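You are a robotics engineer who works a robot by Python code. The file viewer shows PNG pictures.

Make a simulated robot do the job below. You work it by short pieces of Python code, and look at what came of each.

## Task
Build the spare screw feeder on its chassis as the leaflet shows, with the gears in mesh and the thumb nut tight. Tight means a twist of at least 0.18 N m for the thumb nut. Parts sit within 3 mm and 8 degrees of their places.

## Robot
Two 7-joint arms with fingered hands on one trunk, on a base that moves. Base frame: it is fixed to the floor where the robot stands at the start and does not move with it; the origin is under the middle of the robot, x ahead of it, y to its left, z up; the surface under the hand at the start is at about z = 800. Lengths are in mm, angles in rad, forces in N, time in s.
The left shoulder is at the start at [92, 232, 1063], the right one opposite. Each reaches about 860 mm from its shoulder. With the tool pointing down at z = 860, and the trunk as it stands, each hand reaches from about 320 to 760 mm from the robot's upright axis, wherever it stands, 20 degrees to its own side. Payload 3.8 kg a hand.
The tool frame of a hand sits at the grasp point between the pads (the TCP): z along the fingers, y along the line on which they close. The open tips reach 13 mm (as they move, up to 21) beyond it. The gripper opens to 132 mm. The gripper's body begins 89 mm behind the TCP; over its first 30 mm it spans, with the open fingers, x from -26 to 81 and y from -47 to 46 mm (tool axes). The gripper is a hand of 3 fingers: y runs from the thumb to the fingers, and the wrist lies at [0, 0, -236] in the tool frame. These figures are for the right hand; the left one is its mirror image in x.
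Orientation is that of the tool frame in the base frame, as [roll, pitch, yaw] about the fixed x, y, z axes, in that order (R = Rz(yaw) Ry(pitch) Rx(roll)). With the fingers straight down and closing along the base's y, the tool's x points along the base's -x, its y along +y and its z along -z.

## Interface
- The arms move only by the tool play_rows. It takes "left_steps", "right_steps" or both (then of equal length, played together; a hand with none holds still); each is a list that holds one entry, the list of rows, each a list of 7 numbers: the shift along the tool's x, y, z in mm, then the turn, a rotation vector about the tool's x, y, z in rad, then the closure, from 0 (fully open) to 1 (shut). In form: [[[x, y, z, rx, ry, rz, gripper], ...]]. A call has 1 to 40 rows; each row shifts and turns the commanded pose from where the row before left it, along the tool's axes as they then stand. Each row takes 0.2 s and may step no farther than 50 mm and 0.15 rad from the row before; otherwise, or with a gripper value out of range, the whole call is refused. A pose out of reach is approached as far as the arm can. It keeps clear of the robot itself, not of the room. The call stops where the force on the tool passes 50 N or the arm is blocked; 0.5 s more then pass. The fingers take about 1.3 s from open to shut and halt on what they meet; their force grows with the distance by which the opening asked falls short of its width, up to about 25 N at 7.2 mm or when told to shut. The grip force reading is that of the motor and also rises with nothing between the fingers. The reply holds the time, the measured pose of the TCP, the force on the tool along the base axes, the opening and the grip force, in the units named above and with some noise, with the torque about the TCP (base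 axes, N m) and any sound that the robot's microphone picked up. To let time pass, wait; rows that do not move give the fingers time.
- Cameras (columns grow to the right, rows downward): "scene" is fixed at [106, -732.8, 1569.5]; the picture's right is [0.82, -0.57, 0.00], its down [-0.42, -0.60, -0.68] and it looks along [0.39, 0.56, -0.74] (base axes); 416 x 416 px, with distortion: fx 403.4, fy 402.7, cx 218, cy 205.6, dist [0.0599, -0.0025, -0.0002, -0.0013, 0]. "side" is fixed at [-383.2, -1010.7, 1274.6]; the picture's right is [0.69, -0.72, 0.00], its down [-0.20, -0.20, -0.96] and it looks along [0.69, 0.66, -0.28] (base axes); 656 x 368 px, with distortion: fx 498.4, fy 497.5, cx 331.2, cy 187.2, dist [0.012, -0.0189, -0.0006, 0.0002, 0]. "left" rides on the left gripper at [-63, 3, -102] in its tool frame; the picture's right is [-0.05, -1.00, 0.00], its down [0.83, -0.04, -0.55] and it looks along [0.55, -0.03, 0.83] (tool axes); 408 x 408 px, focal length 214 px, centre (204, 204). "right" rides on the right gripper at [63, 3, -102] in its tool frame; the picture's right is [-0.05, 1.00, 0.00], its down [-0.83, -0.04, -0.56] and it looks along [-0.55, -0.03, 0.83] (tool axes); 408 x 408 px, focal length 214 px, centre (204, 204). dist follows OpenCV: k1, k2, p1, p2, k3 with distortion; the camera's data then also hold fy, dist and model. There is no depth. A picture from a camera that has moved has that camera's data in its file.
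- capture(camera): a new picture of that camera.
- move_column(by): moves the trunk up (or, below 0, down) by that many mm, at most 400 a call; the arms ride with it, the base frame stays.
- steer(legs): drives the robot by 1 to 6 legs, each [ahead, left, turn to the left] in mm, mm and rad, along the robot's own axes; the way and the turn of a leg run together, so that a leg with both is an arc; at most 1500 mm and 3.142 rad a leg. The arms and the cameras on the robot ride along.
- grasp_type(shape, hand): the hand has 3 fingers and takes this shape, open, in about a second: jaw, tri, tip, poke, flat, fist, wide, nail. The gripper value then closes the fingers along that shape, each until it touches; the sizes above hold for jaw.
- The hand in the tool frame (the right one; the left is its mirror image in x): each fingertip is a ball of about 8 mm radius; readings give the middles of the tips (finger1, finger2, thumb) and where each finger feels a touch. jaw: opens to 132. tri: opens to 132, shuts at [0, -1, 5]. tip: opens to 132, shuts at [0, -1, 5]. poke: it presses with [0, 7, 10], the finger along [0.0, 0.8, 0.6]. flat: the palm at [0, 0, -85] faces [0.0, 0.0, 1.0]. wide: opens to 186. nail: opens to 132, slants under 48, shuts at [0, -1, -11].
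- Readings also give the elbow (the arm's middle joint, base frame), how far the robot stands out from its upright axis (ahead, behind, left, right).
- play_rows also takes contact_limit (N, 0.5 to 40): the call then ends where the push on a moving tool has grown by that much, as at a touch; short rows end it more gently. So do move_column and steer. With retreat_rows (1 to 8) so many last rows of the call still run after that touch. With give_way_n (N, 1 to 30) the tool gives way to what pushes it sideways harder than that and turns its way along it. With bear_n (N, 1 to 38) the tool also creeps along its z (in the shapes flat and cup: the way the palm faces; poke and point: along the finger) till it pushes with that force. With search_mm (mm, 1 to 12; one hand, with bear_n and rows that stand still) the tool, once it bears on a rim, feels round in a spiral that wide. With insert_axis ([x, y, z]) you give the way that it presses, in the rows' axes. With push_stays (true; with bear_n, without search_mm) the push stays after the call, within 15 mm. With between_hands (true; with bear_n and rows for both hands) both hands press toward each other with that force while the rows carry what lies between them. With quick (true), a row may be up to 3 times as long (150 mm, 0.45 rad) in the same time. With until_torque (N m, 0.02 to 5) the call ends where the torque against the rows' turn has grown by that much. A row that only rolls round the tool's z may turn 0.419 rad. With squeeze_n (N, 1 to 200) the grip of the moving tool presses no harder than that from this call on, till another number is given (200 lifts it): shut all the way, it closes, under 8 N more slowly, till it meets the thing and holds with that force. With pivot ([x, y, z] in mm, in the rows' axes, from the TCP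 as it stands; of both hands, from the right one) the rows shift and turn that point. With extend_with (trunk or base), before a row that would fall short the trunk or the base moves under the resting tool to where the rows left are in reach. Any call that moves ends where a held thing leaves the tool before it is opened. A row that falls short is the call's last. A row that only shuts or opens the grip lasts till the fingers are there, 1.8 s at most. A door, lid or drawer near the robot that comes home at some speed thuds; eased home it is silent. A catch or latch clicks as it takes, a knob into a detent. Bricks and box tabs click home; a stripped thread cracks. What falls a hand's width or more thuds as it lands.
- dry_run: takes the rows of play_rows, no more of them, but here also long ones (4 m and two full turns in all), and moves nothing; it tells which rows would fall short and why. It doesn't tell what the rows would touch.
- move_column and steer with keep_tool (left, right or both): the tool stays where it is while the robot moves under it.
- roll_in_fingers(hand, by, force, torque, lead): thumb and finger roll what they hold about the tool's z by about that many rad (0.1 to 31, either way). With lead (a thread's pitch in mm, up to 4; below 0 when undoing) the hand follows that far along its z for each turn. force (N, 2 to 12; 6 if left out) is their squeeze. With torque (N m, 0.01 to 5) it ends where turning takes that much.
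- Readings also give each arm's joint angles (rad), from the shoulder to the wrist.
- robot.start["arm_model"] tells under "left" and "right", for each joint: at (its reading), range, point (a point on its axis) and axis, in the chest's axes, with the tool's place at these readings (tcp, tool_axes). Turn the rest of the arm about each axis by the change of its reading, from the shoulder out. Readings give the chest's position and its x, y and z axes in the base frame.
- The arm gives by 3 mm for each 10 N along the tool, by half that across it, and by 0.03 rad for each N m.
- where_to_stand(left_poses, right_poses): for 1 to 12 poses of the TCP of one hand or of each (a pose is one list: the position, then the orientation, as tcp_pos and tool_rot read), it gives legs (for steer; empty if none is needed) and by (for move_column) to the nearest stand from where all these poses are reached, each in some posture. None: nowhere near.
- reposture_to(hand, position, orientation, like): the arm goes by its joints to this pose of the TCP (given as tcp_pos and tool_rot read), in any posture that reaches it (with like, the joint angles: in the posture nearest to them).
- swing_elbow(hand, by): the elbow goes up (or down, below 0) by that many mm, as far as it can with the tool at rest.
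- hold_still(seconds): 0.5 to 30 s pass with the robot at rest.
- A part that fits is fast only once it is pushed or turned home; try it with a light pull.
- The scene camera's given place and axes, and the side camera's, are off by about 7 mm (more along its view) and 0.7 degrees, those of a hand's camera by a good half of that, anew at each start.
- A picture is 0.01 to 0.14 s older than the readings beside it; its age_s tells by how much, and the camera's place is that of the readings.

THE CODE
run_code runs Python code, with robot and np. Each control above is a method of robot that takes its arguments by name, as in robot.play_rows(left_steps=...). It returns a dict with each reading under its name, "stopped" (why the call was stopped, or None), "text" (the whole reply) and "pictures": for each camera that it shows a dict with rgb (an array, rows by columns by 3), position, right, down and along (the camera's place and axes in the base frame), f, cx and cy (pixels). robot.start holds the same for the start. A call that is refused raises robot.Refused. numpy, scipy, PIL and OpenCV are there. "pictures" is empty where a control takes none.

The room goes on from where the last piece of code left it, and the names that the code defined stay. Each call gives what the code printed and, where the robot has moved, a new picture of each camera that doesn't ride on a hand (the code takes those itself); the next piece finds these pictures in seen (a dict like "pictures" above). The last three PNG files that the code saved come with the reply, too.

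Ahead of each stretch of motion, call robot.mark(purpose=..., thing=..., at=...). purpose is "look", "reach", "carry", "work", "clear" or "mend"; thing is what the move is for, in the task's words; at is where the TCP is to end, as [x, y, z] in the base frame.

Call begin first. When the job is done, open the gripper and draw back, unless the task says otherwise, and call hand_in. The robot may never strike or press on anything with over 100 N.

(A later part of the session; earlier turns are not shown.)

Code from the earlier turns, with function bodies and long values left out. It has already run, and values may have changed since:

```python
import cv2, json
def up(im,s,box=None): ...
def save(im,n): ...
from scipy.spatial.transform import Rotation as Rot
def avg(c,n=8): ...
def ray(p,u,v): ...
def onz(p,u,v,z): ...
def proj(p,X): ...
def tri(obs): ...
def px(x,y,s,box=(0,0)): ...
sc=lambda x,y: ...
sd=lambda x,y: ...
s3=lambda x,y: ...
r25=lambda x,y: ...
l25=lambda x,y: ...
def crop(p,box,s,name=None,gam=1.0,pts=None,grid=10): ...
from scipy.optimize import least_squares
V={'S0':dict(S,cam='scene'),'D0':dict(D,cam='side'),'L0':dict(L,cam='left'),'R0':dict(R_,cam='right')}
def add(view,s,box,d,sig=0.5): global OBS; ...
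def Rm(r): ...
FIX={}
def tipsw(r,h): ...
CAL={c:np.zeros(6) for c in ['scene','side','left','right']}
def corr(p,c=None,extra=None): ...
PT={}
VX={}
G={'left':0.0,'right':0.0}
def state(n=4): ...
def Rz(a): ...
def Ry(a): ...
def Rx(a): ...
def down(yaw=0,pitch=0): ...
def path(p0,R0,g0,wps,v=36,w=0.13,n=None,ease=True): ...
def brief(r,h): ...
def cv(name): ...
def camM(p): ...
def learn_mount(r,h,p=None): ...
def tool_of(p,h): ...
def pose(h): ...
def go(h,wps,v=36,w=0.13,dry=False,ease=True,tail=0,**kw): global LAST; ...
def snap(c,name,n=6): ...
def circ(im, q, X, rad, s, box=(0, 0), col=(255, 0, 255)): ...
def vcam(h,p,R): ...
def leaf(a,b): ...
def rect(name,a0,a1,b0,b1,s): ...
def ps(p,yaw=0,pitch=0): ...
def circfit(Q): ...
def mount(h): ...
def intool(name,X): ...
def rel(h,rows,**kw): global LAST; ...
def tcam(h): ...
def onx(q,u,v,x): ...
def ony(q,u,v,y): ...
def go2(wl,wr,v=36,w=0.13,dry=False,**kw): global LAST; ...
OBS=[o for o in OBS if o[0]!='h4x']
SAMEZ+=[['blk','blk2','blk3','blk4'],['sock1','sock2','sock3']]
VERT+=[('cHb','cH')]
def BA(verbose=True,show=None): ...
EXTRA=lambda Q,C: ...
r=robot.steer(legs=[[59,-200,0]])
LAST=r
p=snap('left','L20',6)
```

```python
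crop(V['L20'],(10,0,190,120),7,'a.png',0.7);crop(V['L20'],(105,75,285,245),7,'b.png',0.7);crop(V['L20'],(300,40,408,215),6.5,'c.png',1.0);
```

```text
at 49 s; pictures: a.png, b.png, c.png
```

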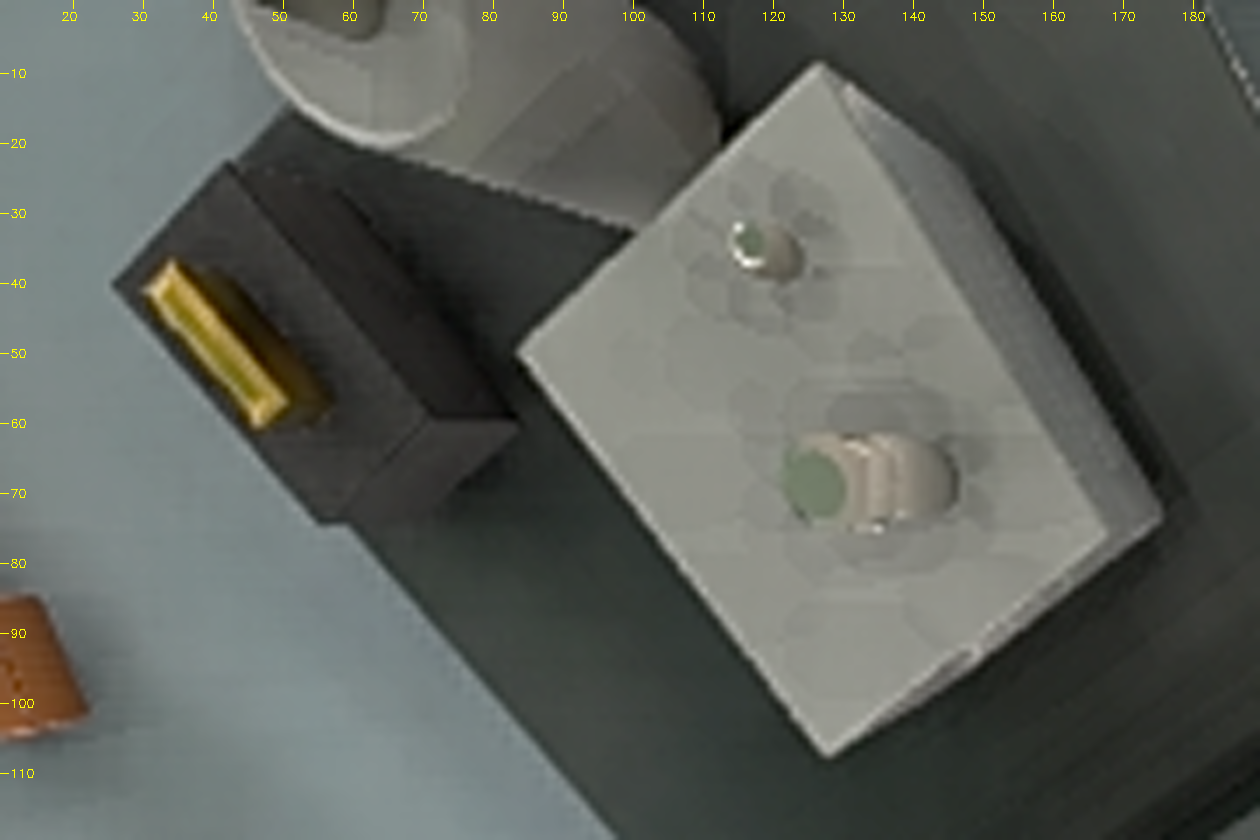

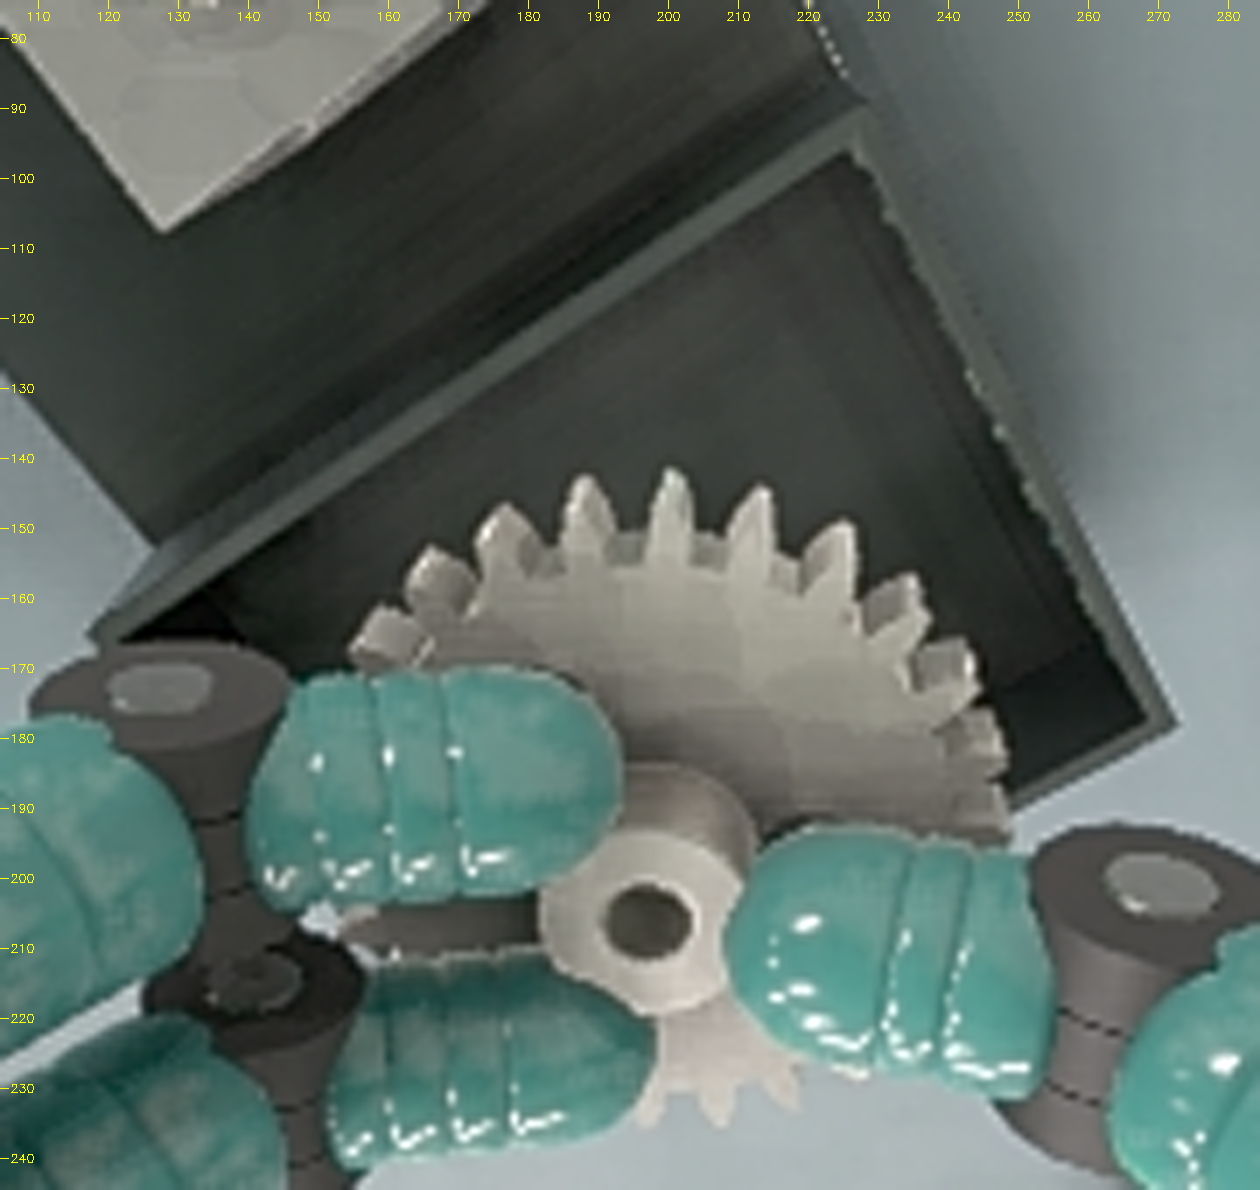

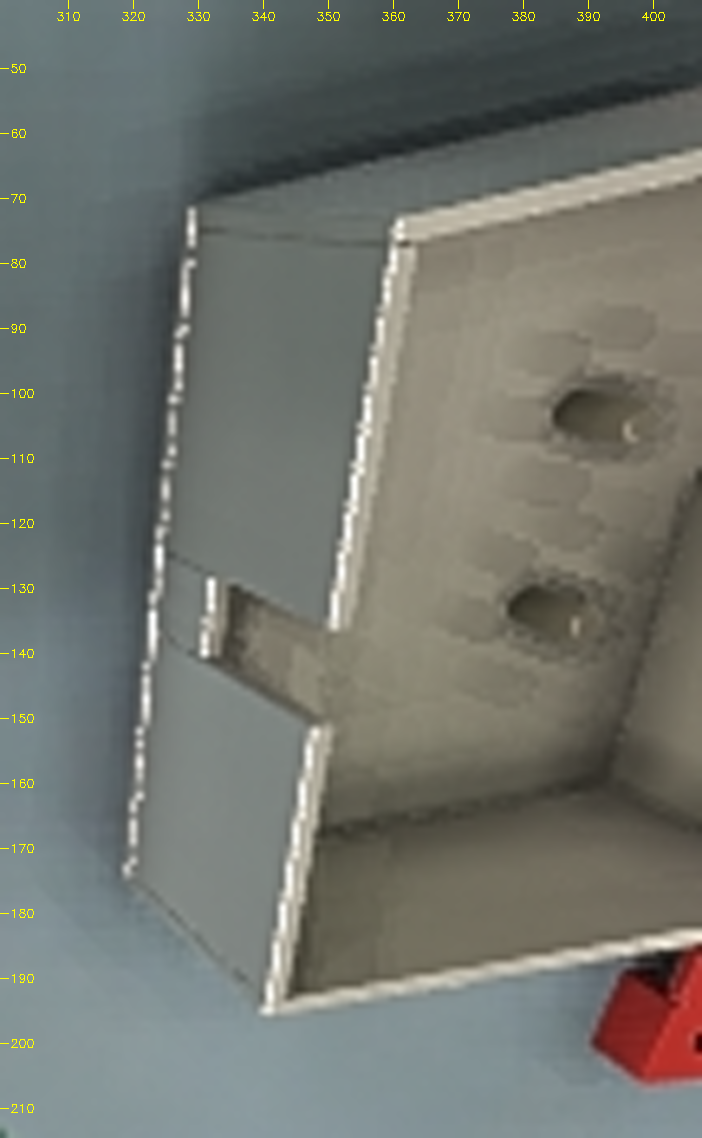

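```python
add('L20',7,(10,0),dict(blk3=(820,61),blk2=(516,353),blk=(827,760),blk4=(1108,535),stud=(815,485),spin=(749,239),sock1=(110,287),sock2=(226,161),sock3=(320,525),sock4=(427,414),key1=(161,282),key2=(268,411)),0.35)
add('L20',7,(105,75),dict(cD=(862,102),cE=(86,636),cC=(1180,724)),0.35)
add('L20',6.5,(300,40),dict(h1=(393,216),h4=(262,1014),h4b=(123,877),h1b=(188,205),hp1=(627,420),hp2=(573,621)),0.5)
add('L20',3,(0,0),dict(nut=(822,766)),0.5)
add('R1',6,(145,50),dict(key1=(1168,188),key2=(1098,188)),0.6)
add('R2',3,(0,0),dict(nut=(605,172),red=(611,586),cC=(1060,323),cCb=(971,295),h4=(831,459),h3=(740,617),h2=(936,678),h4b=(802,423),h3b=(725,577),hp2=(812,564),hp1=(866,583),pin1=(1219,175)),0.5)
add('R1',3,(0,0),dict(hp2=(449,672),hp1=(505,687),h1b=(604,609)),0.8)
SAMEZ[-1]+=['sock4'];SAMEZ+=[['key1','key2']];SAMEZ[0]+=['cCb'];VERT+=[('cCb','cC')]
for g in SAMEZ:
    if 'h4b' in g: g.append('h1b')
V['L20']['loose']=2;V['R2']['loose']=2
BA()
def fitpose(q,model,uv,x0,prior=None):
    model=np.array(model,float);uv=np.array(uv,float)
    def f(x):
        r=(proj(q,model@Rot.from_rotvec(x[:3]).as_matrix().T@R0.T+x[3:])-uv).ravel()/0.4
        return r if prior is None else np.r_[r,prior(x)]
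    R0=x0[0];s=least_squares(f,np.r_[0,0,0,x0[1]],loss='soft_l1',f_scale=2)
    cov=np.linalg.pinv(s.jac.T@s.jac)
    print('res',(s.fun[:uv.size]*0.4).round(1).tolist(),'sd',np.degrees(np.sqrt(np.diag(cov))[:3]).round(1),np.sqrt(np.diag(cov))[3:].round(2))
    return R0@Rot.from_rotvec(s.x[:3]).as_matrix(),s.x[3:]
def gear_model(ks,z,N=26,r=28): return [[-r*np.cos(2*np.pi*k/N),-r*np.sin(2*np.pi*k/N),z] for k in ks]
# in tool axes; origin: hole at the underside, z down
m=gear_model([0,1,2,3,4,-1,-2,-3,-4],0)+gear_model([13,12,11],-6)+[[0,0,-16]]*3
uv=[px(*a,7,(105,75)) for a in [(672,468),(764,486),(846,520),(915,574),(968,638),(585,474),(505,503),(432,546),(381,606),(645,1127),(722,1128),(799,1112)]+[(649,922)]*3]
Rg,tg=fitpose(tcam('left'),m,uv,(np.eye(3),[0,0,3]));print(tg,np.degrees(Rot.from_matrix(Rg).as_rotvec()),Rg[:,2])
```

```text
cost 407.40226028239283 293
scene [1.12 0.19 0.12] [ 6.6 -3.3 -0.7]
side [-0.39 -0.09 -0.13] [ 0.1 -0.6 -0.9]
left [0.35 0.32 0.12] [1.6 1.  0.3]
right [-0.09  0.09  0.37] [ 1.7  0.4 -2.3]
[('cE', 'S0', [0.1, -1.2]), ('pin1', 'S0', [1.1, 0.8]), ('f6', 'S0', [-1.2, 0.8]), ('h3b', 'S0', [0.9, -1.2]), ('blk', 'D0', [-0.0, 1.2]), ('f5', 'D0', [1.4, -0.8]), ('sock1', 'D0', [-1.4, 1.6]), ('pinion', 'R0', [-0.0, 1.4]), ('pin1', 'R1', [-0.4, 1.3]), ('sock1', 'R1', [-0.1, -2.4]), ('sock2', 'R1', [-0.1, -1.6]), ('sock3', 'R1', [0.0, -2.1]), ('spin', 'L19', [0.3, -1.8]), ('sock4', 'L20', [-1.1, 0.0]), ('cC', 'R2', [-1.5, 0.8]), ('cCb', 'R2', [-0.6, 1.2]), ('h3b', 'R2', [-0.1, -1.4]), ('pin1', 'R2', [14.1, -48.5])]
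{'L0': [-0.2, -0.0, 0.0], 'R0': [0.2, -0.2, -0.5], 'L1': [0.3, 0.2, -0.1], 'L2': [-0.0, -0.0, -0.1], 'L3': [0.1, 0.3, -0.1], 'L19': [0.0, -0.9, -0.0], 'R1': [0.1, 0.5, 0.7], 'L20': [-0.6, 0.3, 0.3], 'R2': [-1.3, 0.4, -2.2]}
blk [425.5, -272.9, 885.5]; blk2 [427.5, -235.9, 885.4]; blk3 [461.6, -237.7, 885.4]; blk4 [459.4, -274.4, 885.5]; cA [373.3, -382.7, 802.2]; cB [373.3, -382.7, 866.4]; cC [481.5, -387.7, 866.4]; cCb [481.4, -387.6, 802.3]; cD [486.4, -304.4, 866.4]; cE [377.7, -298.6, 866.3]; cF [383.0, -194.5, 837.9]; cG [383.1, -194.5, 802.2]; cH [491.6, -199.9, 837.9]; cHb [491.6, -199.8, 802.2]; f1 [668.5, -72.2, 870.0]; f2 [632.0, -70.9, 814.4]; f3 [673.4, -52.1, 886.1]; f4 [631.5, -49.1, 810.5]; f5 [717.6, -55.0, 962.8]; f6 [720.0, 25.3, 963.5]; f7 [754.8, -218.0, 1039.4]; f8 [704.5, -210.8, 964.9]; gear [551.1, 23.2, 815.9]; h1 [573.8, -354.5, 852.1]; h1b [574.9, -355.3, 802.1]; h2 [651.5, -387.3, 852.1]; h3 [607.9, -488.4, 852.1]; h3b [611.7, -488.4, 802.1]; h4 [530.2, -455.3, 852.2]; h4b [531.0, -455.4, 802.2]; hp1 [613.9, -415.8, 816.6]; hp2 [602.8, -444.9, 814.2]; key1 [399.2, -208.2, 866.3]; key2 [398.4, -219.6, 866.3]; lBL [640.0, 200.8, 802.2]; lBR [618.8, -220.4, 802.2]; lTL [791.8, 194.1, 1062.3]; lTR [771.2, -227.3, 1062.3]; lid1 [392.0, 101.8, 802.8]; lid2 [455.5, 12.6, 802.8]; lid3 [387.3, -36.6, 802.8]; lid4 [323.3, 52.5, 802.8]; nut [427.9, -540.9, 812.0]; pin1 [404.7, -344.7, 854.1]; pin2 [443.4, -345.8, 854.2]; pinion [613.0, -298.1, 815.1]; post [435.8, -216.1, 908.7]; railE [465.0, -125.0, 812.4]; railH [389.8, -93.7, 806.4]; railS [359.2, -103.0, 810.8]; railh [372.5, -89.8, 807.2]; red [610.3, -550.3, 812.0]; sock1 [388.8, -199.5, 852.0]; sock2 [406.6, -200.5, 851.9]; sock3 [387.7, -223.5, 851.9]; sock4 [404.1, -223.5, 851.9]; spin [450.1,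 -243.8, 892.3]; stud [449.1, -262.1, 917.7]
res [0.5, 0.1, 0.4, -0.1, 0.7, 0.4, 0.7, 0.6, 0.4, 1.1, -0.3, 0.1, -1.1, -0.1, -1.0, 0.5, -1.5, 0.7, 0.3, 0.2, 0.3, -0.3, -0.1, -0.4, -0.1, -1.3, -0.1, -1.3, -0.1, -1.3] sd [0.6 0.7 0.2] [0.24 0.11 0.46]
[-1.05714936  0.3441994   4.25282173] [ 3.07699039  2.87345646 -0.49980722] [ 0.04987139 -0.05387326  0.99730162]
at 49 s; pictures: none, as the robot has not moved
```

```python
OBS=[o for o in OBS if not(o[0]=='pin1' and o[1]=='R2') and not (o[0]=='h3b' and o[1]=='R2')]
add('R2',3,(0,0),dict(pin2=(1217,175)),0.8)
BA()
im=crop(V['L17'],(140,135,260,245),10,gam=0.7);save(im,'a.png')
im=crop(V['L20'],(140,135,260,245),10,gam=1.0);save(im,'b.png')
```

```text
cost 79.84736339968637 291
scene [1.06 0.15 0.11] [ 8.  -4.8  1.2]
side [-0.41 -0.13 -0.12] [ 1.8 -2.2  2.4]
left [0.33 0.46 0.06] [ 1.8  1.1 -0. ]
right [-0.17  0.02  0.31] [ 2.1  0.9 -1.8]
[('cE', 'S0', [0.2, -1.1]), ('f6', 'S0', [-1.2, 0.9]), ('blk', 'D0', [-0.1, 1.2]), ('f5', 'D0', [1.3, -0.6]), ('pinion', 'R0', [-0.0, 1.4])]
{'L0': [-0.1, -0.1, 0.1], 'R0': [-0.2, -0.1, -0.6], 'L1': [0.2, -0.1, 0.0], 'L2': [-0.1, -0.1, -0.1], 'L3': [0.1, 0.4, -0.1], 'L19': [0.1, -0.3, 0.0], 'R1': [0.2, 0.4, 0.5], 'L20': [-0.7, 1.0, -0.1], 'R2': [0.4, -1.0, 0.2]}
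blk [425.8, -273.5, 887.1]; blk2 [427.6, -236.7, 887.1]; blk3 [461.5, -238.2, 887.0]; blk4 [459.5, -274.8, 887.1]; cA [374.2, -382.6, 803.2]; cB [374.2, -382.6, 867.6]; cC [482.6, -388.2, 867.5]; cCb [482.5, -388.2, 803.2]; cD [486.7, -304.6, 867.6]; cE [378.3, -299.2, 867.6]; cF [384.0, -195.1, 838.9]; cG [384.0, -195.1, 803.2]; cH [492.1, -200.5, 838.9]; cHb [492.1, -200.5, 803.2]; f1 [668.1, -73.0, 871.0]; f2 [632.2, -71.5, 814.7]; f3 [672.8, -52.9, 887.0]; f4 [631.7, -49.8, 810.6]; f5 [717.2, -55.6, 963.2]; f6 [720.0, 24.6, 963.6]; f7 [754.6, -218.4, 1040.0]; f8 [704.3, -211.2, 965.5]; gear [551.2, 22.6, 816.4]; h1 [574.3, -354.3, 853.2]; h1b [575.2, -354.8, 803.8]; h2 [651.7, -387.5, 853.2]; h3 [608.4, -488.1, 853.2]; h3b [607.9, -489.4, 803.8]; h4 [531.3, -455.3, 853.2]; h4b [532.1, -455.3, 803.8]; hp1 [615.5, -415.8, 816.6]; hp2 [604.3, -444.9, 814.7]; key1 [399.8, -209.9, 869.4]; key2 [399.1, -221.1, 869.4]; lBL [639.7, 199.2, 803.2]; lBR [619.2, -220.7, 803.2]; lTL [790.2, 191.4, 1063.1]; lTR [770.3, -228.0, 1063.1]; lid1 [392.3, 100.4, 803.6]; lid2 [455.8, 11.7, 803.6]; lid3 [387.6, -37.6, 803.5]; lid4 [323.9, 51.1, 803.6]; nut [429.9, -540.4, 813.6]; pin1 [404.0, -344.1, 858.0]; pin2 [442.9, -346.0, 858.0]; pinion [613.0, -298.4, 816.7]; post [436.3, -216.7, 909.7]; railE [465.5, -125.8, 813.2]; railH [390.3, -94.7, 807.2]; railS [359.6, -104.1, 811.5]; railh [372.8, -90.8, 807.8]; red [611.1, -549.5, 813.2]; sock1 [391.1, -203.3, 859.5]; sock2 [408.3, -204.1, 859.5]; sock3 [390.1, -226.5, 859.5]; sock4 [407.0, -226.8, 859.5]; spin [450.1, -244.5, 894.1]; stud [449.2, -262.7, 919.4]
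at 49 s; pictures: a.png, b.png
```

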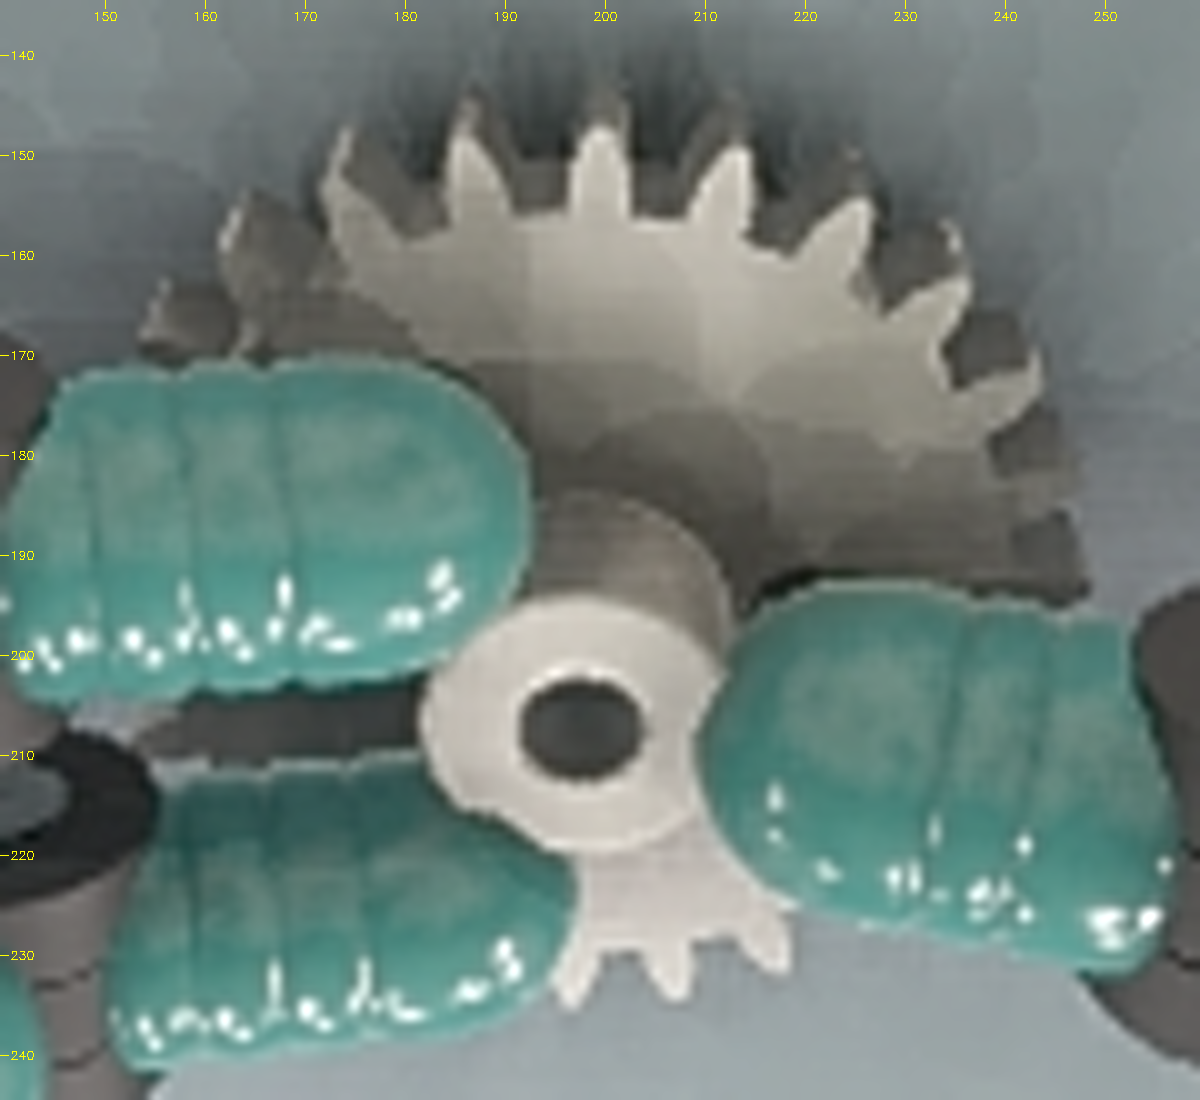

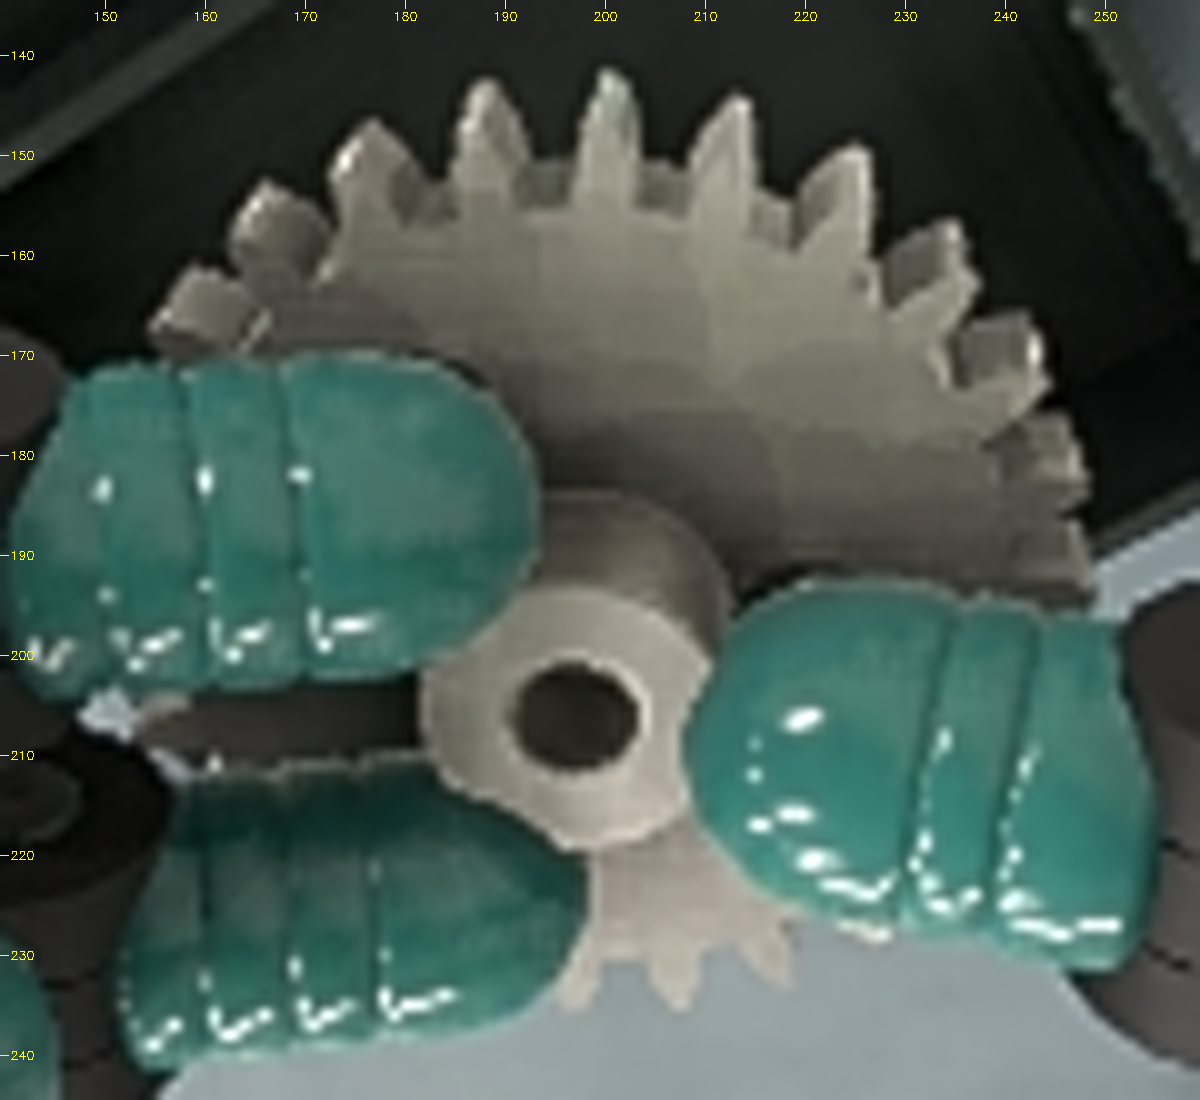

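```python
q=tcam('left')
top={0:(601,127),1:(740,146),2:(863,199),3:(968,279),4:(1043,378),-1:(464,137),-2:(330,174),13:(571,1008),12:(680,1002),11:(786,971)}
bot={0:(607,88),2:(855,148),3:(952,222),-1:(471,97),-2:(349,127),-3:(247,192),-4:(166,282)}
uv=np.array([px(*a,10,(140,135)) for a in list(top.values())+list(bot.values())+[(581,729)]])
def f(x):
    m=np.array(gear_model(top,0)+gear_model(bot,x[4])+[[0,0,-x[5]]])@Rz(x[3]).T+x[:3]
    return (proj(q,m)-uv).ravel()
s=least_squares(f,[0,0,-3,0,6,10]);print(s.x.round(2),s.fun.round(1));TH,HH=s.x[4:]
top={3:(977,282),4:(1050,385),5:(1089,489),-2:(332,176),-3:(231,236),-4:(149,329),13:(573,1012),12:(682,1011),11:(791,985)}
bot={0:(611,70),1:(742,94),2:(862,146),3:(957,220),4:(1030,314),-1:(486,79),-2:(371,118),-3:(268,183)}
uv=[px(*a,10,(140,135)) for a in list(top.values())+list(bot.values())+[(576,718)]*3]
m=gear_model(top,-TH)+gear_model(bot,0)+[[0,0,-TH-HH]]*3
Rg,tg=fitpose(q,m,uv,(np.eye(3),[0,0,3]));print(tg,np.degrees(Rot.from_matrix(Rg).as_rotvec()),Rg[:,2])
```

```text
[-0.66  0.36 -1.99 -0.54  7.26 10.36] [ 0.2 -0.2  0.1  0.2  0.3  0.2  0.1  0.  -0.  -0.3 -0.1 -0.1  0.3  0.5
  0.1 -0.2 -0.  -0.2 -0.2  0.2 -0.3 -0.9 -0.2  0.3 -0.2  0.4  0.1 -0.8
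  0.   0.3 -0.2  0.5  0.   0.2  0.1  0. ]
res [-0.4, -0.6, -0.1, -0.9, 0.3, -0.4, 0.7, -1.1, -0.0, -0.2, 0.1, -0.5, 0.2, -0.1, 0.2, -0.4, -0.2, -0.1, 0.3, 0.3, 0.2, 0.2, 0.1, 0.3, 0.4, 0.7, 0.3, 0.8, -0.3, 0.3, -0.9, 0.3, -0.9, 0.4, -0.1, 0.2, -0.1, 0.2, -0.1, 0.2] sd [0.5 0.4 0.2] [0.15 0.09 0.25]
[-0.76844796 -0.19899405  5.24482324] [ 2.99233593  1.42420203 -0.68229256] [ 0.0245317  -0.05234372  0.99832777]
at 49 s; pictures: none, as the robot has not moved
```

```python
def truepose(name):
    h=V[name]['cam'];c=cv(name);t=tcam(h)
    R=camM(c)@camM(t).T;return c['position']-R@t['position'],R
def go(h,wps,v=36,w=0.13,dry=False,ease=True,tail=0,frm=None,**kw):
    global LAST
    p,R=pose(h) if frm is None else (truepose(frm) if isinstance(frm,str) else frm)
    rows=path(p,R,G[h],wps,v,w,ease=ease)
    rows+=[[0,0,0,0,0,0,rows[-1][6]]]*tail
    if dry:
        print(len(rows),robot.dry_run(**{h+'_steps':[rows]})['text']);return
    for i in range(0,len(rows),40):
        r=robot.play_rows(**{h+'_steps':[rows[i:i+40]]},**kw);G[h]=rows[i:i+40][-1][6]
        if r['stopped']: break
    LAST=r;brief(r,h);return r
def level(R,axis):
    # nearest tool rotation that makes the tool-frame axis point straight down
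    a=R@np.array(axis);a/=np.linalg.norm(a);c=np.cross(a,[0,0,-1.]);n=np.linalg.norm(c)
    return R if n<1e-9 else Rot.from_rotvec(c/n*np.arcsin(n)).as_matrix()@R
print(truepose('L20'),V['L20']['tcp'])
Rt=level(down(52),Rg[:,2]);pt=PT['pin2']+[0,0,4.5]-Rt@tg;print(pt)
wp=[(pt+[0,0,35],Rt,None),(pt,Rt,None)]
go('left',wp+[(pt-[0,0,25],Rt,None)],frm='L20',v=20,dry=True)
```

```text
(array([ 442.52105311, -331.35436814,  937.37806664]), array([[-0.61737331, -0.78664201,  0.00667374],
       [-0.7866519 ,  0.6173947 ,  0.00160619],
       [-0.00538383, -0.00425829, -0.99997644]])) [ 443.22860714 -330.97951474  936.80379522]
[ 442.385735   -346.74159904  867.75334873]
6 every row is in reach
left fingertips at the last pose, as now bent (base frame): [[440.0, -331.0, 855.0], [428.0, -353.0, 854.0], [452.0, -356.0, 855.0]]
at 49 s; pictures: scene, side
```

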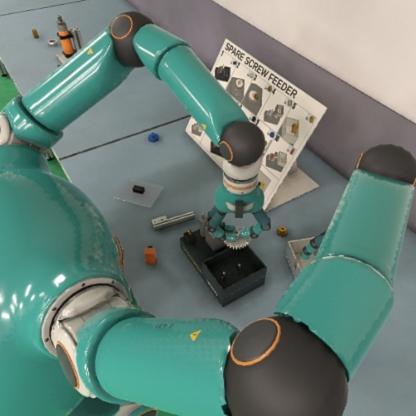

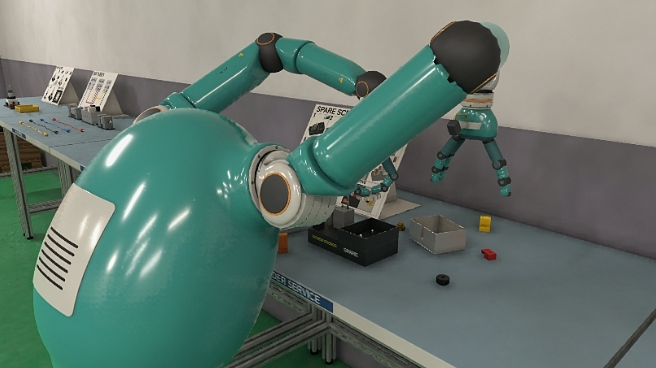

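```python
robot.mark(purpose='carry',thing='white gear',at=pt.tolist())
r=go('left',wp,frm='L20',v=20)
p=snap('left','L21',6)
def over(name,keys,box,s,fn,gam=0.7,extra=None):
    q=cv(name);pts=proj(q,[PT[k] for k in keys]+([] if extra is None else list(extra)))
    return crop(V[name],box,s,fn,gam,pts)
CH=['cB','cC','cD','cE','cF','cH','blk','blk2','blk3','blk4','stud','spin','pin1','pin2','post','sock1','sock2','sock3','sock4']
over('L21',CH,(0,0,408,300),3,'a.png');
```

```text
t 50.2 stopped: None | left [441.1, -349.6, 869.2] [3.089, 0.023, -2.237] F [-0.3, -0.7, -0.4] T [0.0, 0.02, 0.01] w 5.9 gf 8.0 j [2.597, 0.297, -1.747, 1.503, -0.993, 1.241, 0.894]
    left_touch: [[-7.0, 6.9, -4.9], [6.0, 3.9, -8.8], [-0.2, -8.3, -10.0]]
    left joints allow a turn about the tool's z of: [4.014, -2.443]
at 50 s; pictures: scene, side, a.png
```

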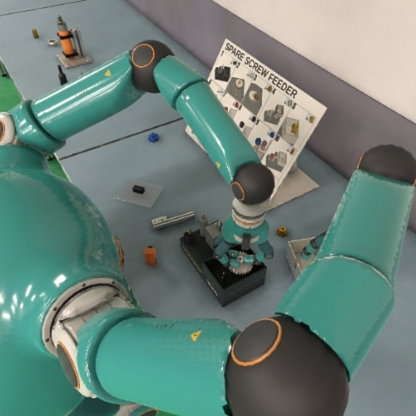

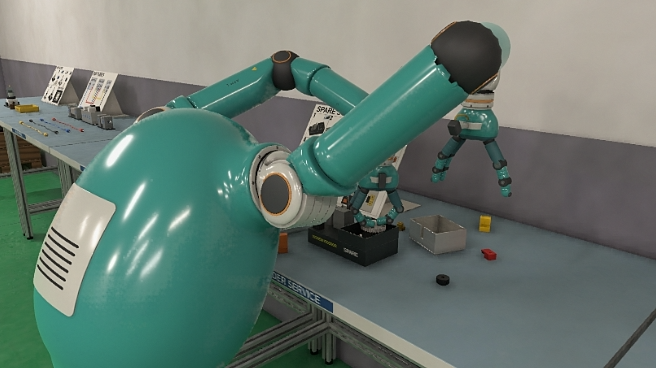

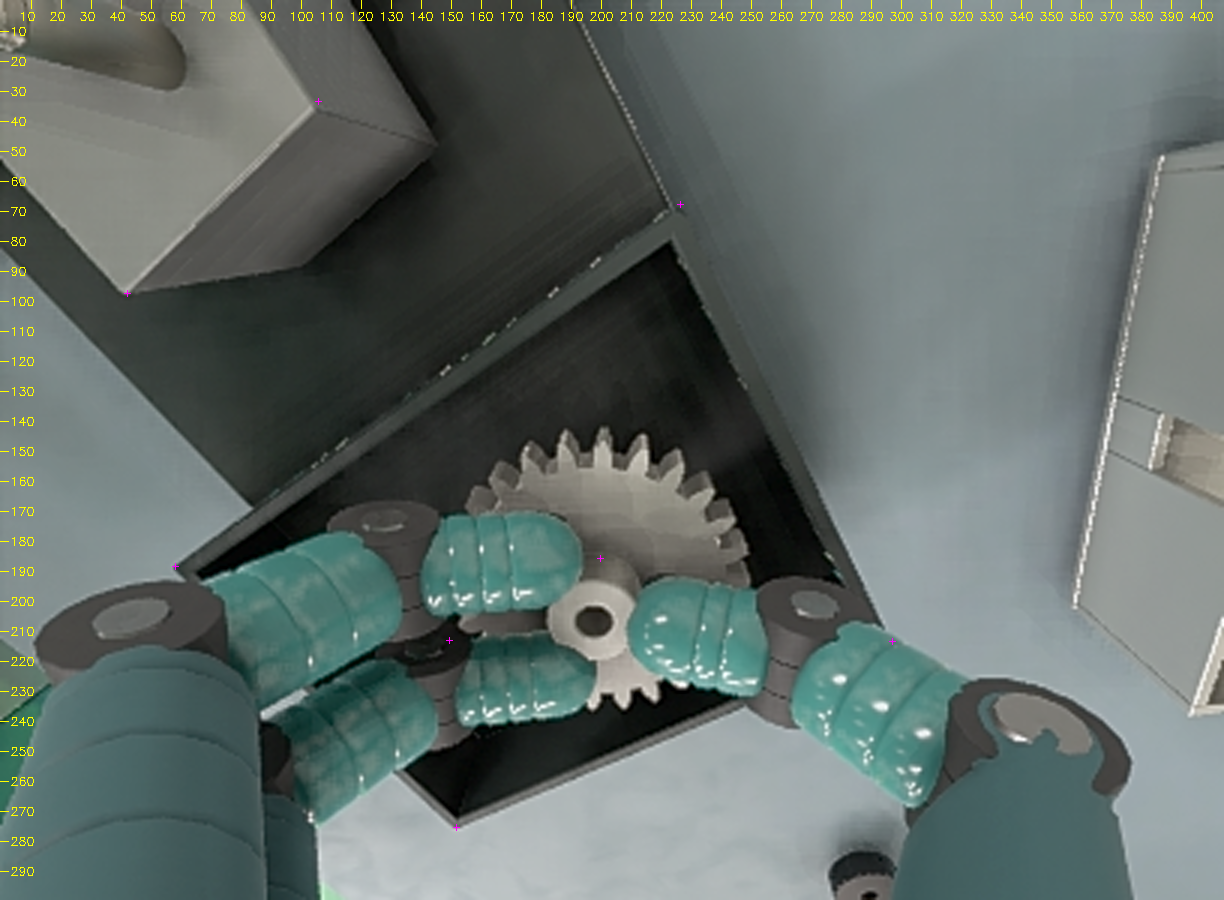

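```python
def tiles(name,keys,fn,half=14,s=12,gam=0.6,cols=4,pts=None):
    """zoomed tiles round predicted points; returns tile origins"""
    q=cv(name);T=[];org={}
    im=cv2.copyMakeBorder(V[name]['rgb'],40,40,40,40,cv2.BORDER_CONSTANT)
    for k in keys:
        u,v=proj(q,PT[k] if pts is None or k not in pts else pts[k])[0]
        if not(-5<u<im.shape[1]-75 and -5<v<im.shape[0]-75): continue
        u0,v0=int(round(u))-half,int(round(v))-half
        t=im[v0+40:v0+40+2*half,u0+40:u0+40+2*half].astype(float)
        t=255*(t/255)**gam;lo,hi=t.min(),t.max();t=((t-lo)/max(hi-lo,60)*255).clip(0,255).astype(np.uint8)
        t=up(t,s).copy();x,y=(u-u0+.5)*s-.5,(v-v0+.5)*s-.5
        cv2.drawMarker(t,(int(round(x)),int(round(y))),(255,0,255),cv2.MARKER_CROSS,7,1);cv2.putText(t,k,(4,16),0,0.6,(255,255,0),2);cv2.rectangle(t,(0,0),(t.shape[1]-1,t.shape[0]-1),(255,255,255),1)
        i=len(T);org[k]=(u0-(i%cols)*2*half,v0-(i//cols)*2*half);T.append(t)
    while len(T)%cols:T.append(np.zeros_like(T[0]))
    save(np.vstack([np.hstack(T[i:i+cols]) for i in range(0,len(T),cols)]),fn)
    TL[name]=(org,s);return org
TL={}
def addt(name,d,sig=0.35):
    org,s=TL[name]
    for k,xy in d.items(): add(name,s,org[k],{k:xy},sig)
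tiles('L21',['cB','cD','cE','blk','blk4','h1b'],'a.png',cols=3);
```

```text
at 50 s; pictures: a.png
```

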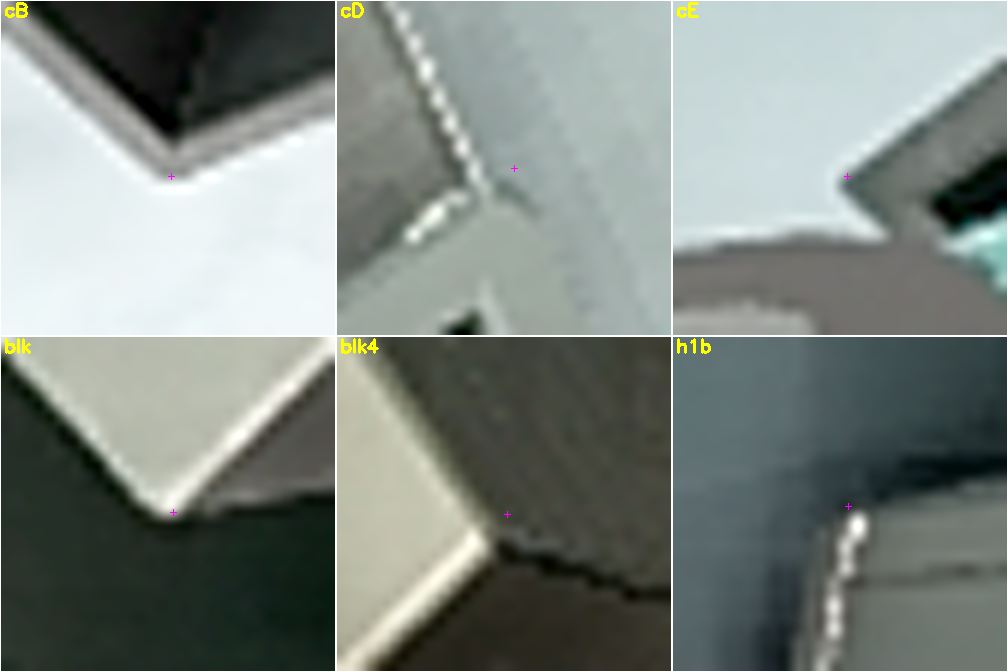

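```python
addt('L21',dict(cB=(173,184),cD=(502,182),cE=(838,185),blk=(167,524),blk4=(495,546),h1b=(852,508)))
V['L21']['loose']=2
def EXTRA(Q,C):
    d=lambda a,b:np.linalg.norm(Q[a]-Q[b])
    return [(Q['gear'][2]-817.3)/1.0,(d('pin1','pin2')-39)/0.3,(d('cB','cE')-84)/.3,(d('cC','cD')-84)/.3,(d('cB','cC')-108)/.3,(d('cE','cD')-108)/.3,(d('cB','cD')-d('cC','cE'))/.2,(Q['cA'][2]-801)/1.0]
BA(show=CH+['cA'])
pT,RT=truepose('L21');print(pT,V['L21']['tcp'])
tg2=tg+[0.2,-0.2,0]
print('hole',pT+RT@tg2,'pin',PT['pin2'],'axis',RT@Rg[:,2])
crop(V['L21'],(140,135,260,245),10,'b.png',gam=1.0);
```

```text
cost 84.79243686996128 309
scene [1.08 0.16 0.09] [ 8.2 -4.1  1.3]
side [-0.4  -0.13 -0.14] [ 2.  -1.5  2.2]
left [0.29 0.44 0.07] [2.2 0.7 0.2]
right [-0.16 -0.    0.29] [ 2.   0.8 -1.3]
[('cE', 'S0', [0.2, -1.2]), ('f6', 'S0', [-1.2, 0.8]), ('blk', 'D0', [-0.1, 1.3]), ('f5', 'D0', [1.4, -0.7]), ('pinion', 'R0', [-0.0, 1.4])]
{'L0': [-0.1, -0.2, 0.0], 'R0': [-0.1, -0.1, -0.6], 'L1': [0.2, 0.1, -0.1], 'L2': [-0.0, 0.0, -0.0], 'L3': [0.1, 0.3, -0.1], 'L19': [0.1, -0.3, 0.1], 'R1': [0.2, 0.4, 0.6], 'L20': [-1.0, 1.1, 0.1], 'R2': [0.3, -1.1, 0.0], 'L21': [0.3, -0.5, 0.1]}
cB [374.5, -383.1, 867.2]; cC [482.5, -388.5, 867.2]; cD [486.8, -304.8, 867.3]; cE [378.7, -299.3, 867.2]; cF [384.2, -195.3, 838.3]; cH [492.3, -200.8, 838.3]; blk [426.1, -273.7, 886.5]; blk2 [427.8, -236.9, 886.5]; blk3 [461.7, -238.4, 886.4]; blk4 [459.5, -275.1, 886.5]; stud [449.4, -262.9, 919.0]; spin [450.4, -244.7, 893.6]; pin1 [404.2, -344.3, 857.6]; pin2 [443.1, -346.2, 857.6]; post [436.5, -216.9, 909.2]; sock1 [391.3, -203.4, 858.8]; sock2 [408.5, -204.3, 858.8]; sock3 [390.3, -226.6, 858.8]; sock4 [407.3, -227.0, 858.8]; cA [374.6, -383.1, 802.4]
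[ 442.25666272 -347.45291896  867.21340444] [ 441.89654425 -347.49827133  867.50696263]
hole [ 442.77975899 -346.9911361   861.96901438] pin [ 443.06336983 -346.24127549  857.58478364] axis [-9.94214426e-04 -1.87461136e-03 -9.99997749e-01]
at 50 s; pictures: b.png
```

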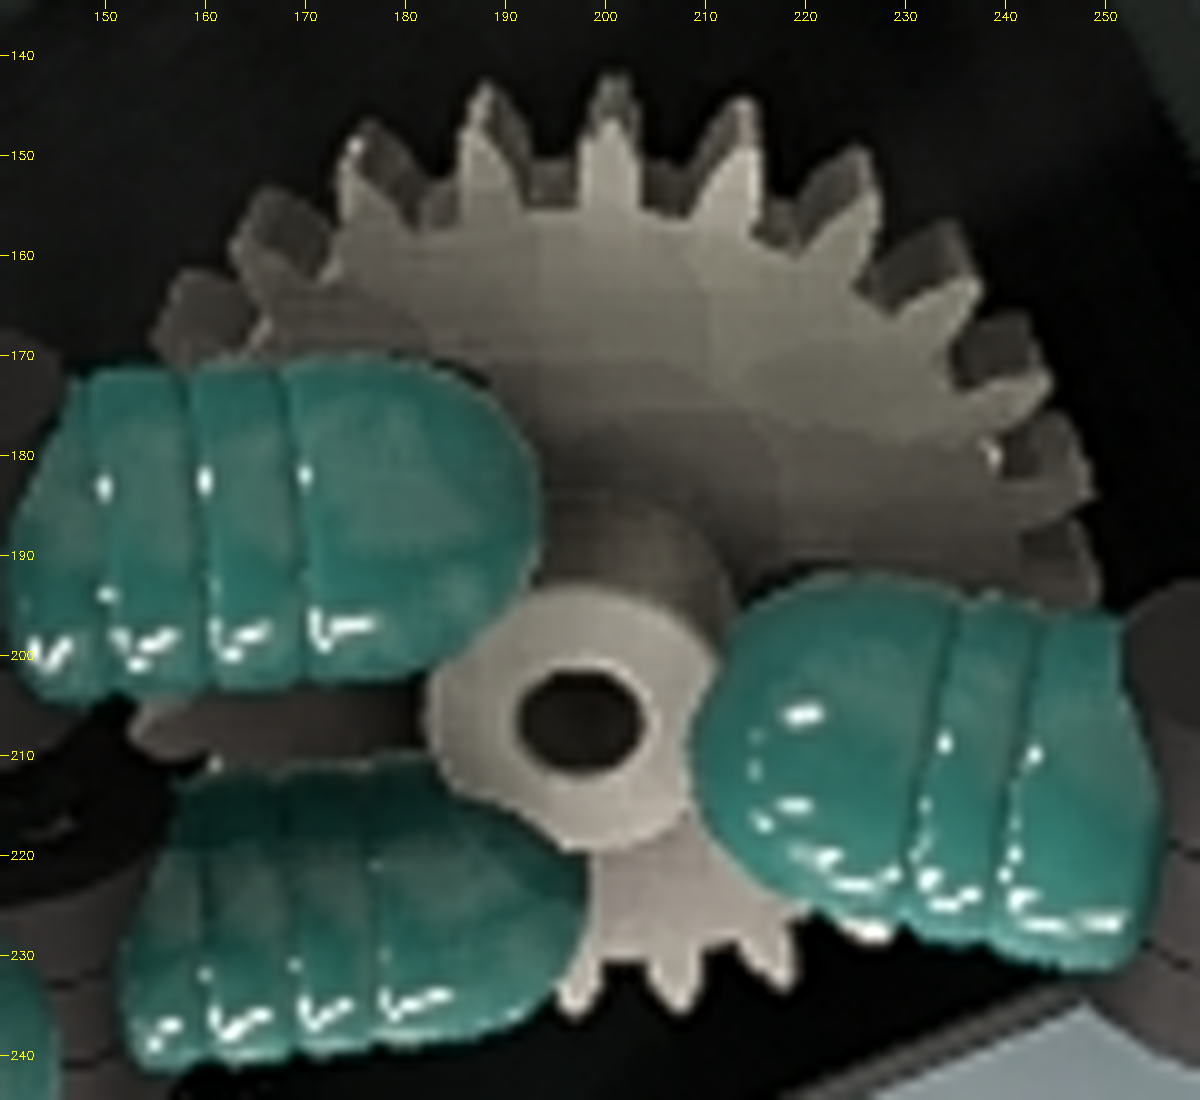

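```python
def wmove(h,R,steps,g=None,**kw):
    # world-frame shifts, one per row
    g=G[h] if g is None else g
    return rel(h,[[*(R.T@np.array(s,float)),0,0,0,g] for s in steps],**kw)
robot.mark(purpose='carry',thing='white gear',at=(pT+[0.3,0.75,-16]).tolist())
r=wmove('left',RT,[[0.3,0.75,-2]]+[[0,0,-2]]*7,contact_limit=4);print(pose('left')[0],r['left_fingertips'])
p=snap('left','L22',4);over('L22',CH,(60,50,340,300),4.5,'a.png');
```

```text
t 51.6 stopped: stopped in row 4 (left hand): the force on the tool changed by as much as was asked; the commanded pose now lies on the row's line, as far along as the tool got | left [442.7, -348.2, 865.1] [3.088, 0.023, -2.237] F [0.2, 0.7, 0.7] T [0.03, -0.01, 0.01] w 6.2 gf 8.6 j [2.59, 0.295, -1.751, 1.501, -0.997, 1.237, 0.894]
    left_touch: [[-7.2, 6.3, -5.6], [6.4, 4.0, -9.3], [-0.4, -8.3, -9.7]]
    left joints allow a turn about the tool's z of: [4.014, -2.443]
    stopped in row 4 (left hand): the force on the tool changed by as much as was asked; the commanded pose now lies on the row's line, as far along as the tool got
[ 443.45360808 -347.22491184  863.7419769 ] [[-11.8, 10.4, -11.0], [11.6, 8.2, -11.1], [0.3, -12.9, -12.2]]
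at 52 s; pictures: scene, side, a.png
```

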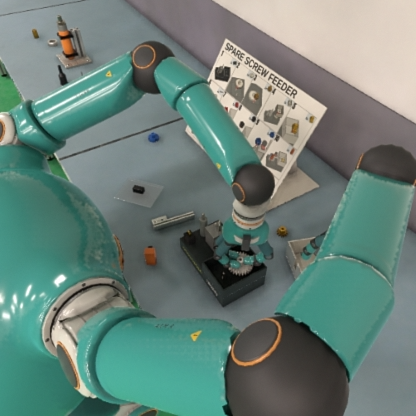

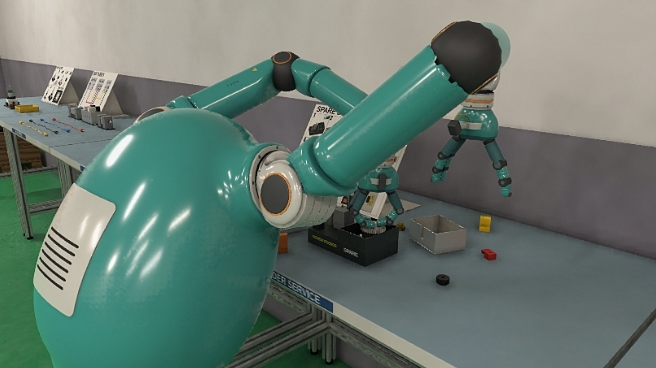

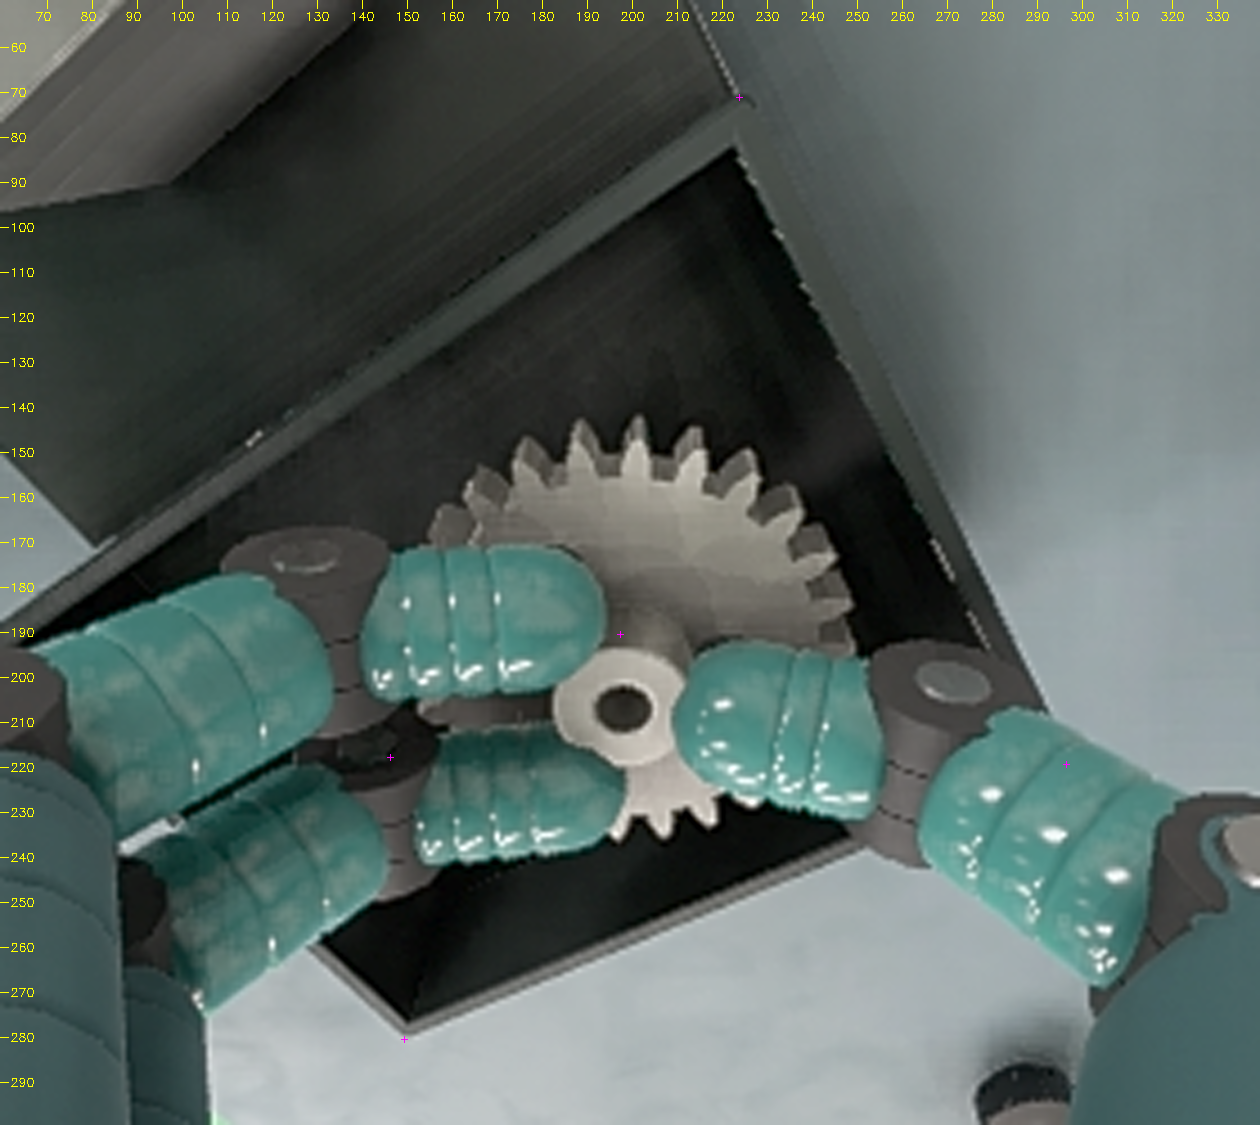

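```python
ax=(RT.T@np.array([0,0,-1.])).tolist()
robot.mark(purpose='work',thing='white gear',at=[443,-346.5,848])
r=rel('left',[[0,0,0,0,0,0,1]]*3,bear_n=4,search_mm=3,insert_axis=ax);print(pose('left')[0],r['left_fingertips'])
p=snap('left','L23',4);over('L23',CH,(60,50,340,300),4.5,'a.png');
```

```text
t 56.4 stopped: stopped in row 3 (left hand): it sank and bears again, or is held from two sides; the commanded pose is now the measured one | left [441.5, -348.3, 845.9] [-3.13, 0.028, -2.273] F [-0.5, -0.5, -0.2] T [0.0, -0.02, -0.1] w 6.0 gf 8.1 j [2.588, 0.304, -1.777, 1.588, -1.08, 1.14, 0.941]
    left_mean force: [-0.73, -0.14, 1.35]
    left_touch: [[-7.1, 6.2, -4.2], [6.1, 3.8, -9.1], [-0.2, -6.7, -10.0]]
    left joints allow a turn about the tool's z of: [4.014, -2.443]
    the left tool went since the first touch: [-0.7, -0.2, -17.4]
    stopped in row 3 (left hand): it sank and bears again, or is held from two sides; the commanded pose is now the measured one
[ 440.86053231 -347.49531136  845.31020353] [[-11.8, 10.4, -11.0], [11.6, 8.2, -11.1], [0.3, -12.9, -12.2]]
at 56 s; pictures: scene, side, a.png
```

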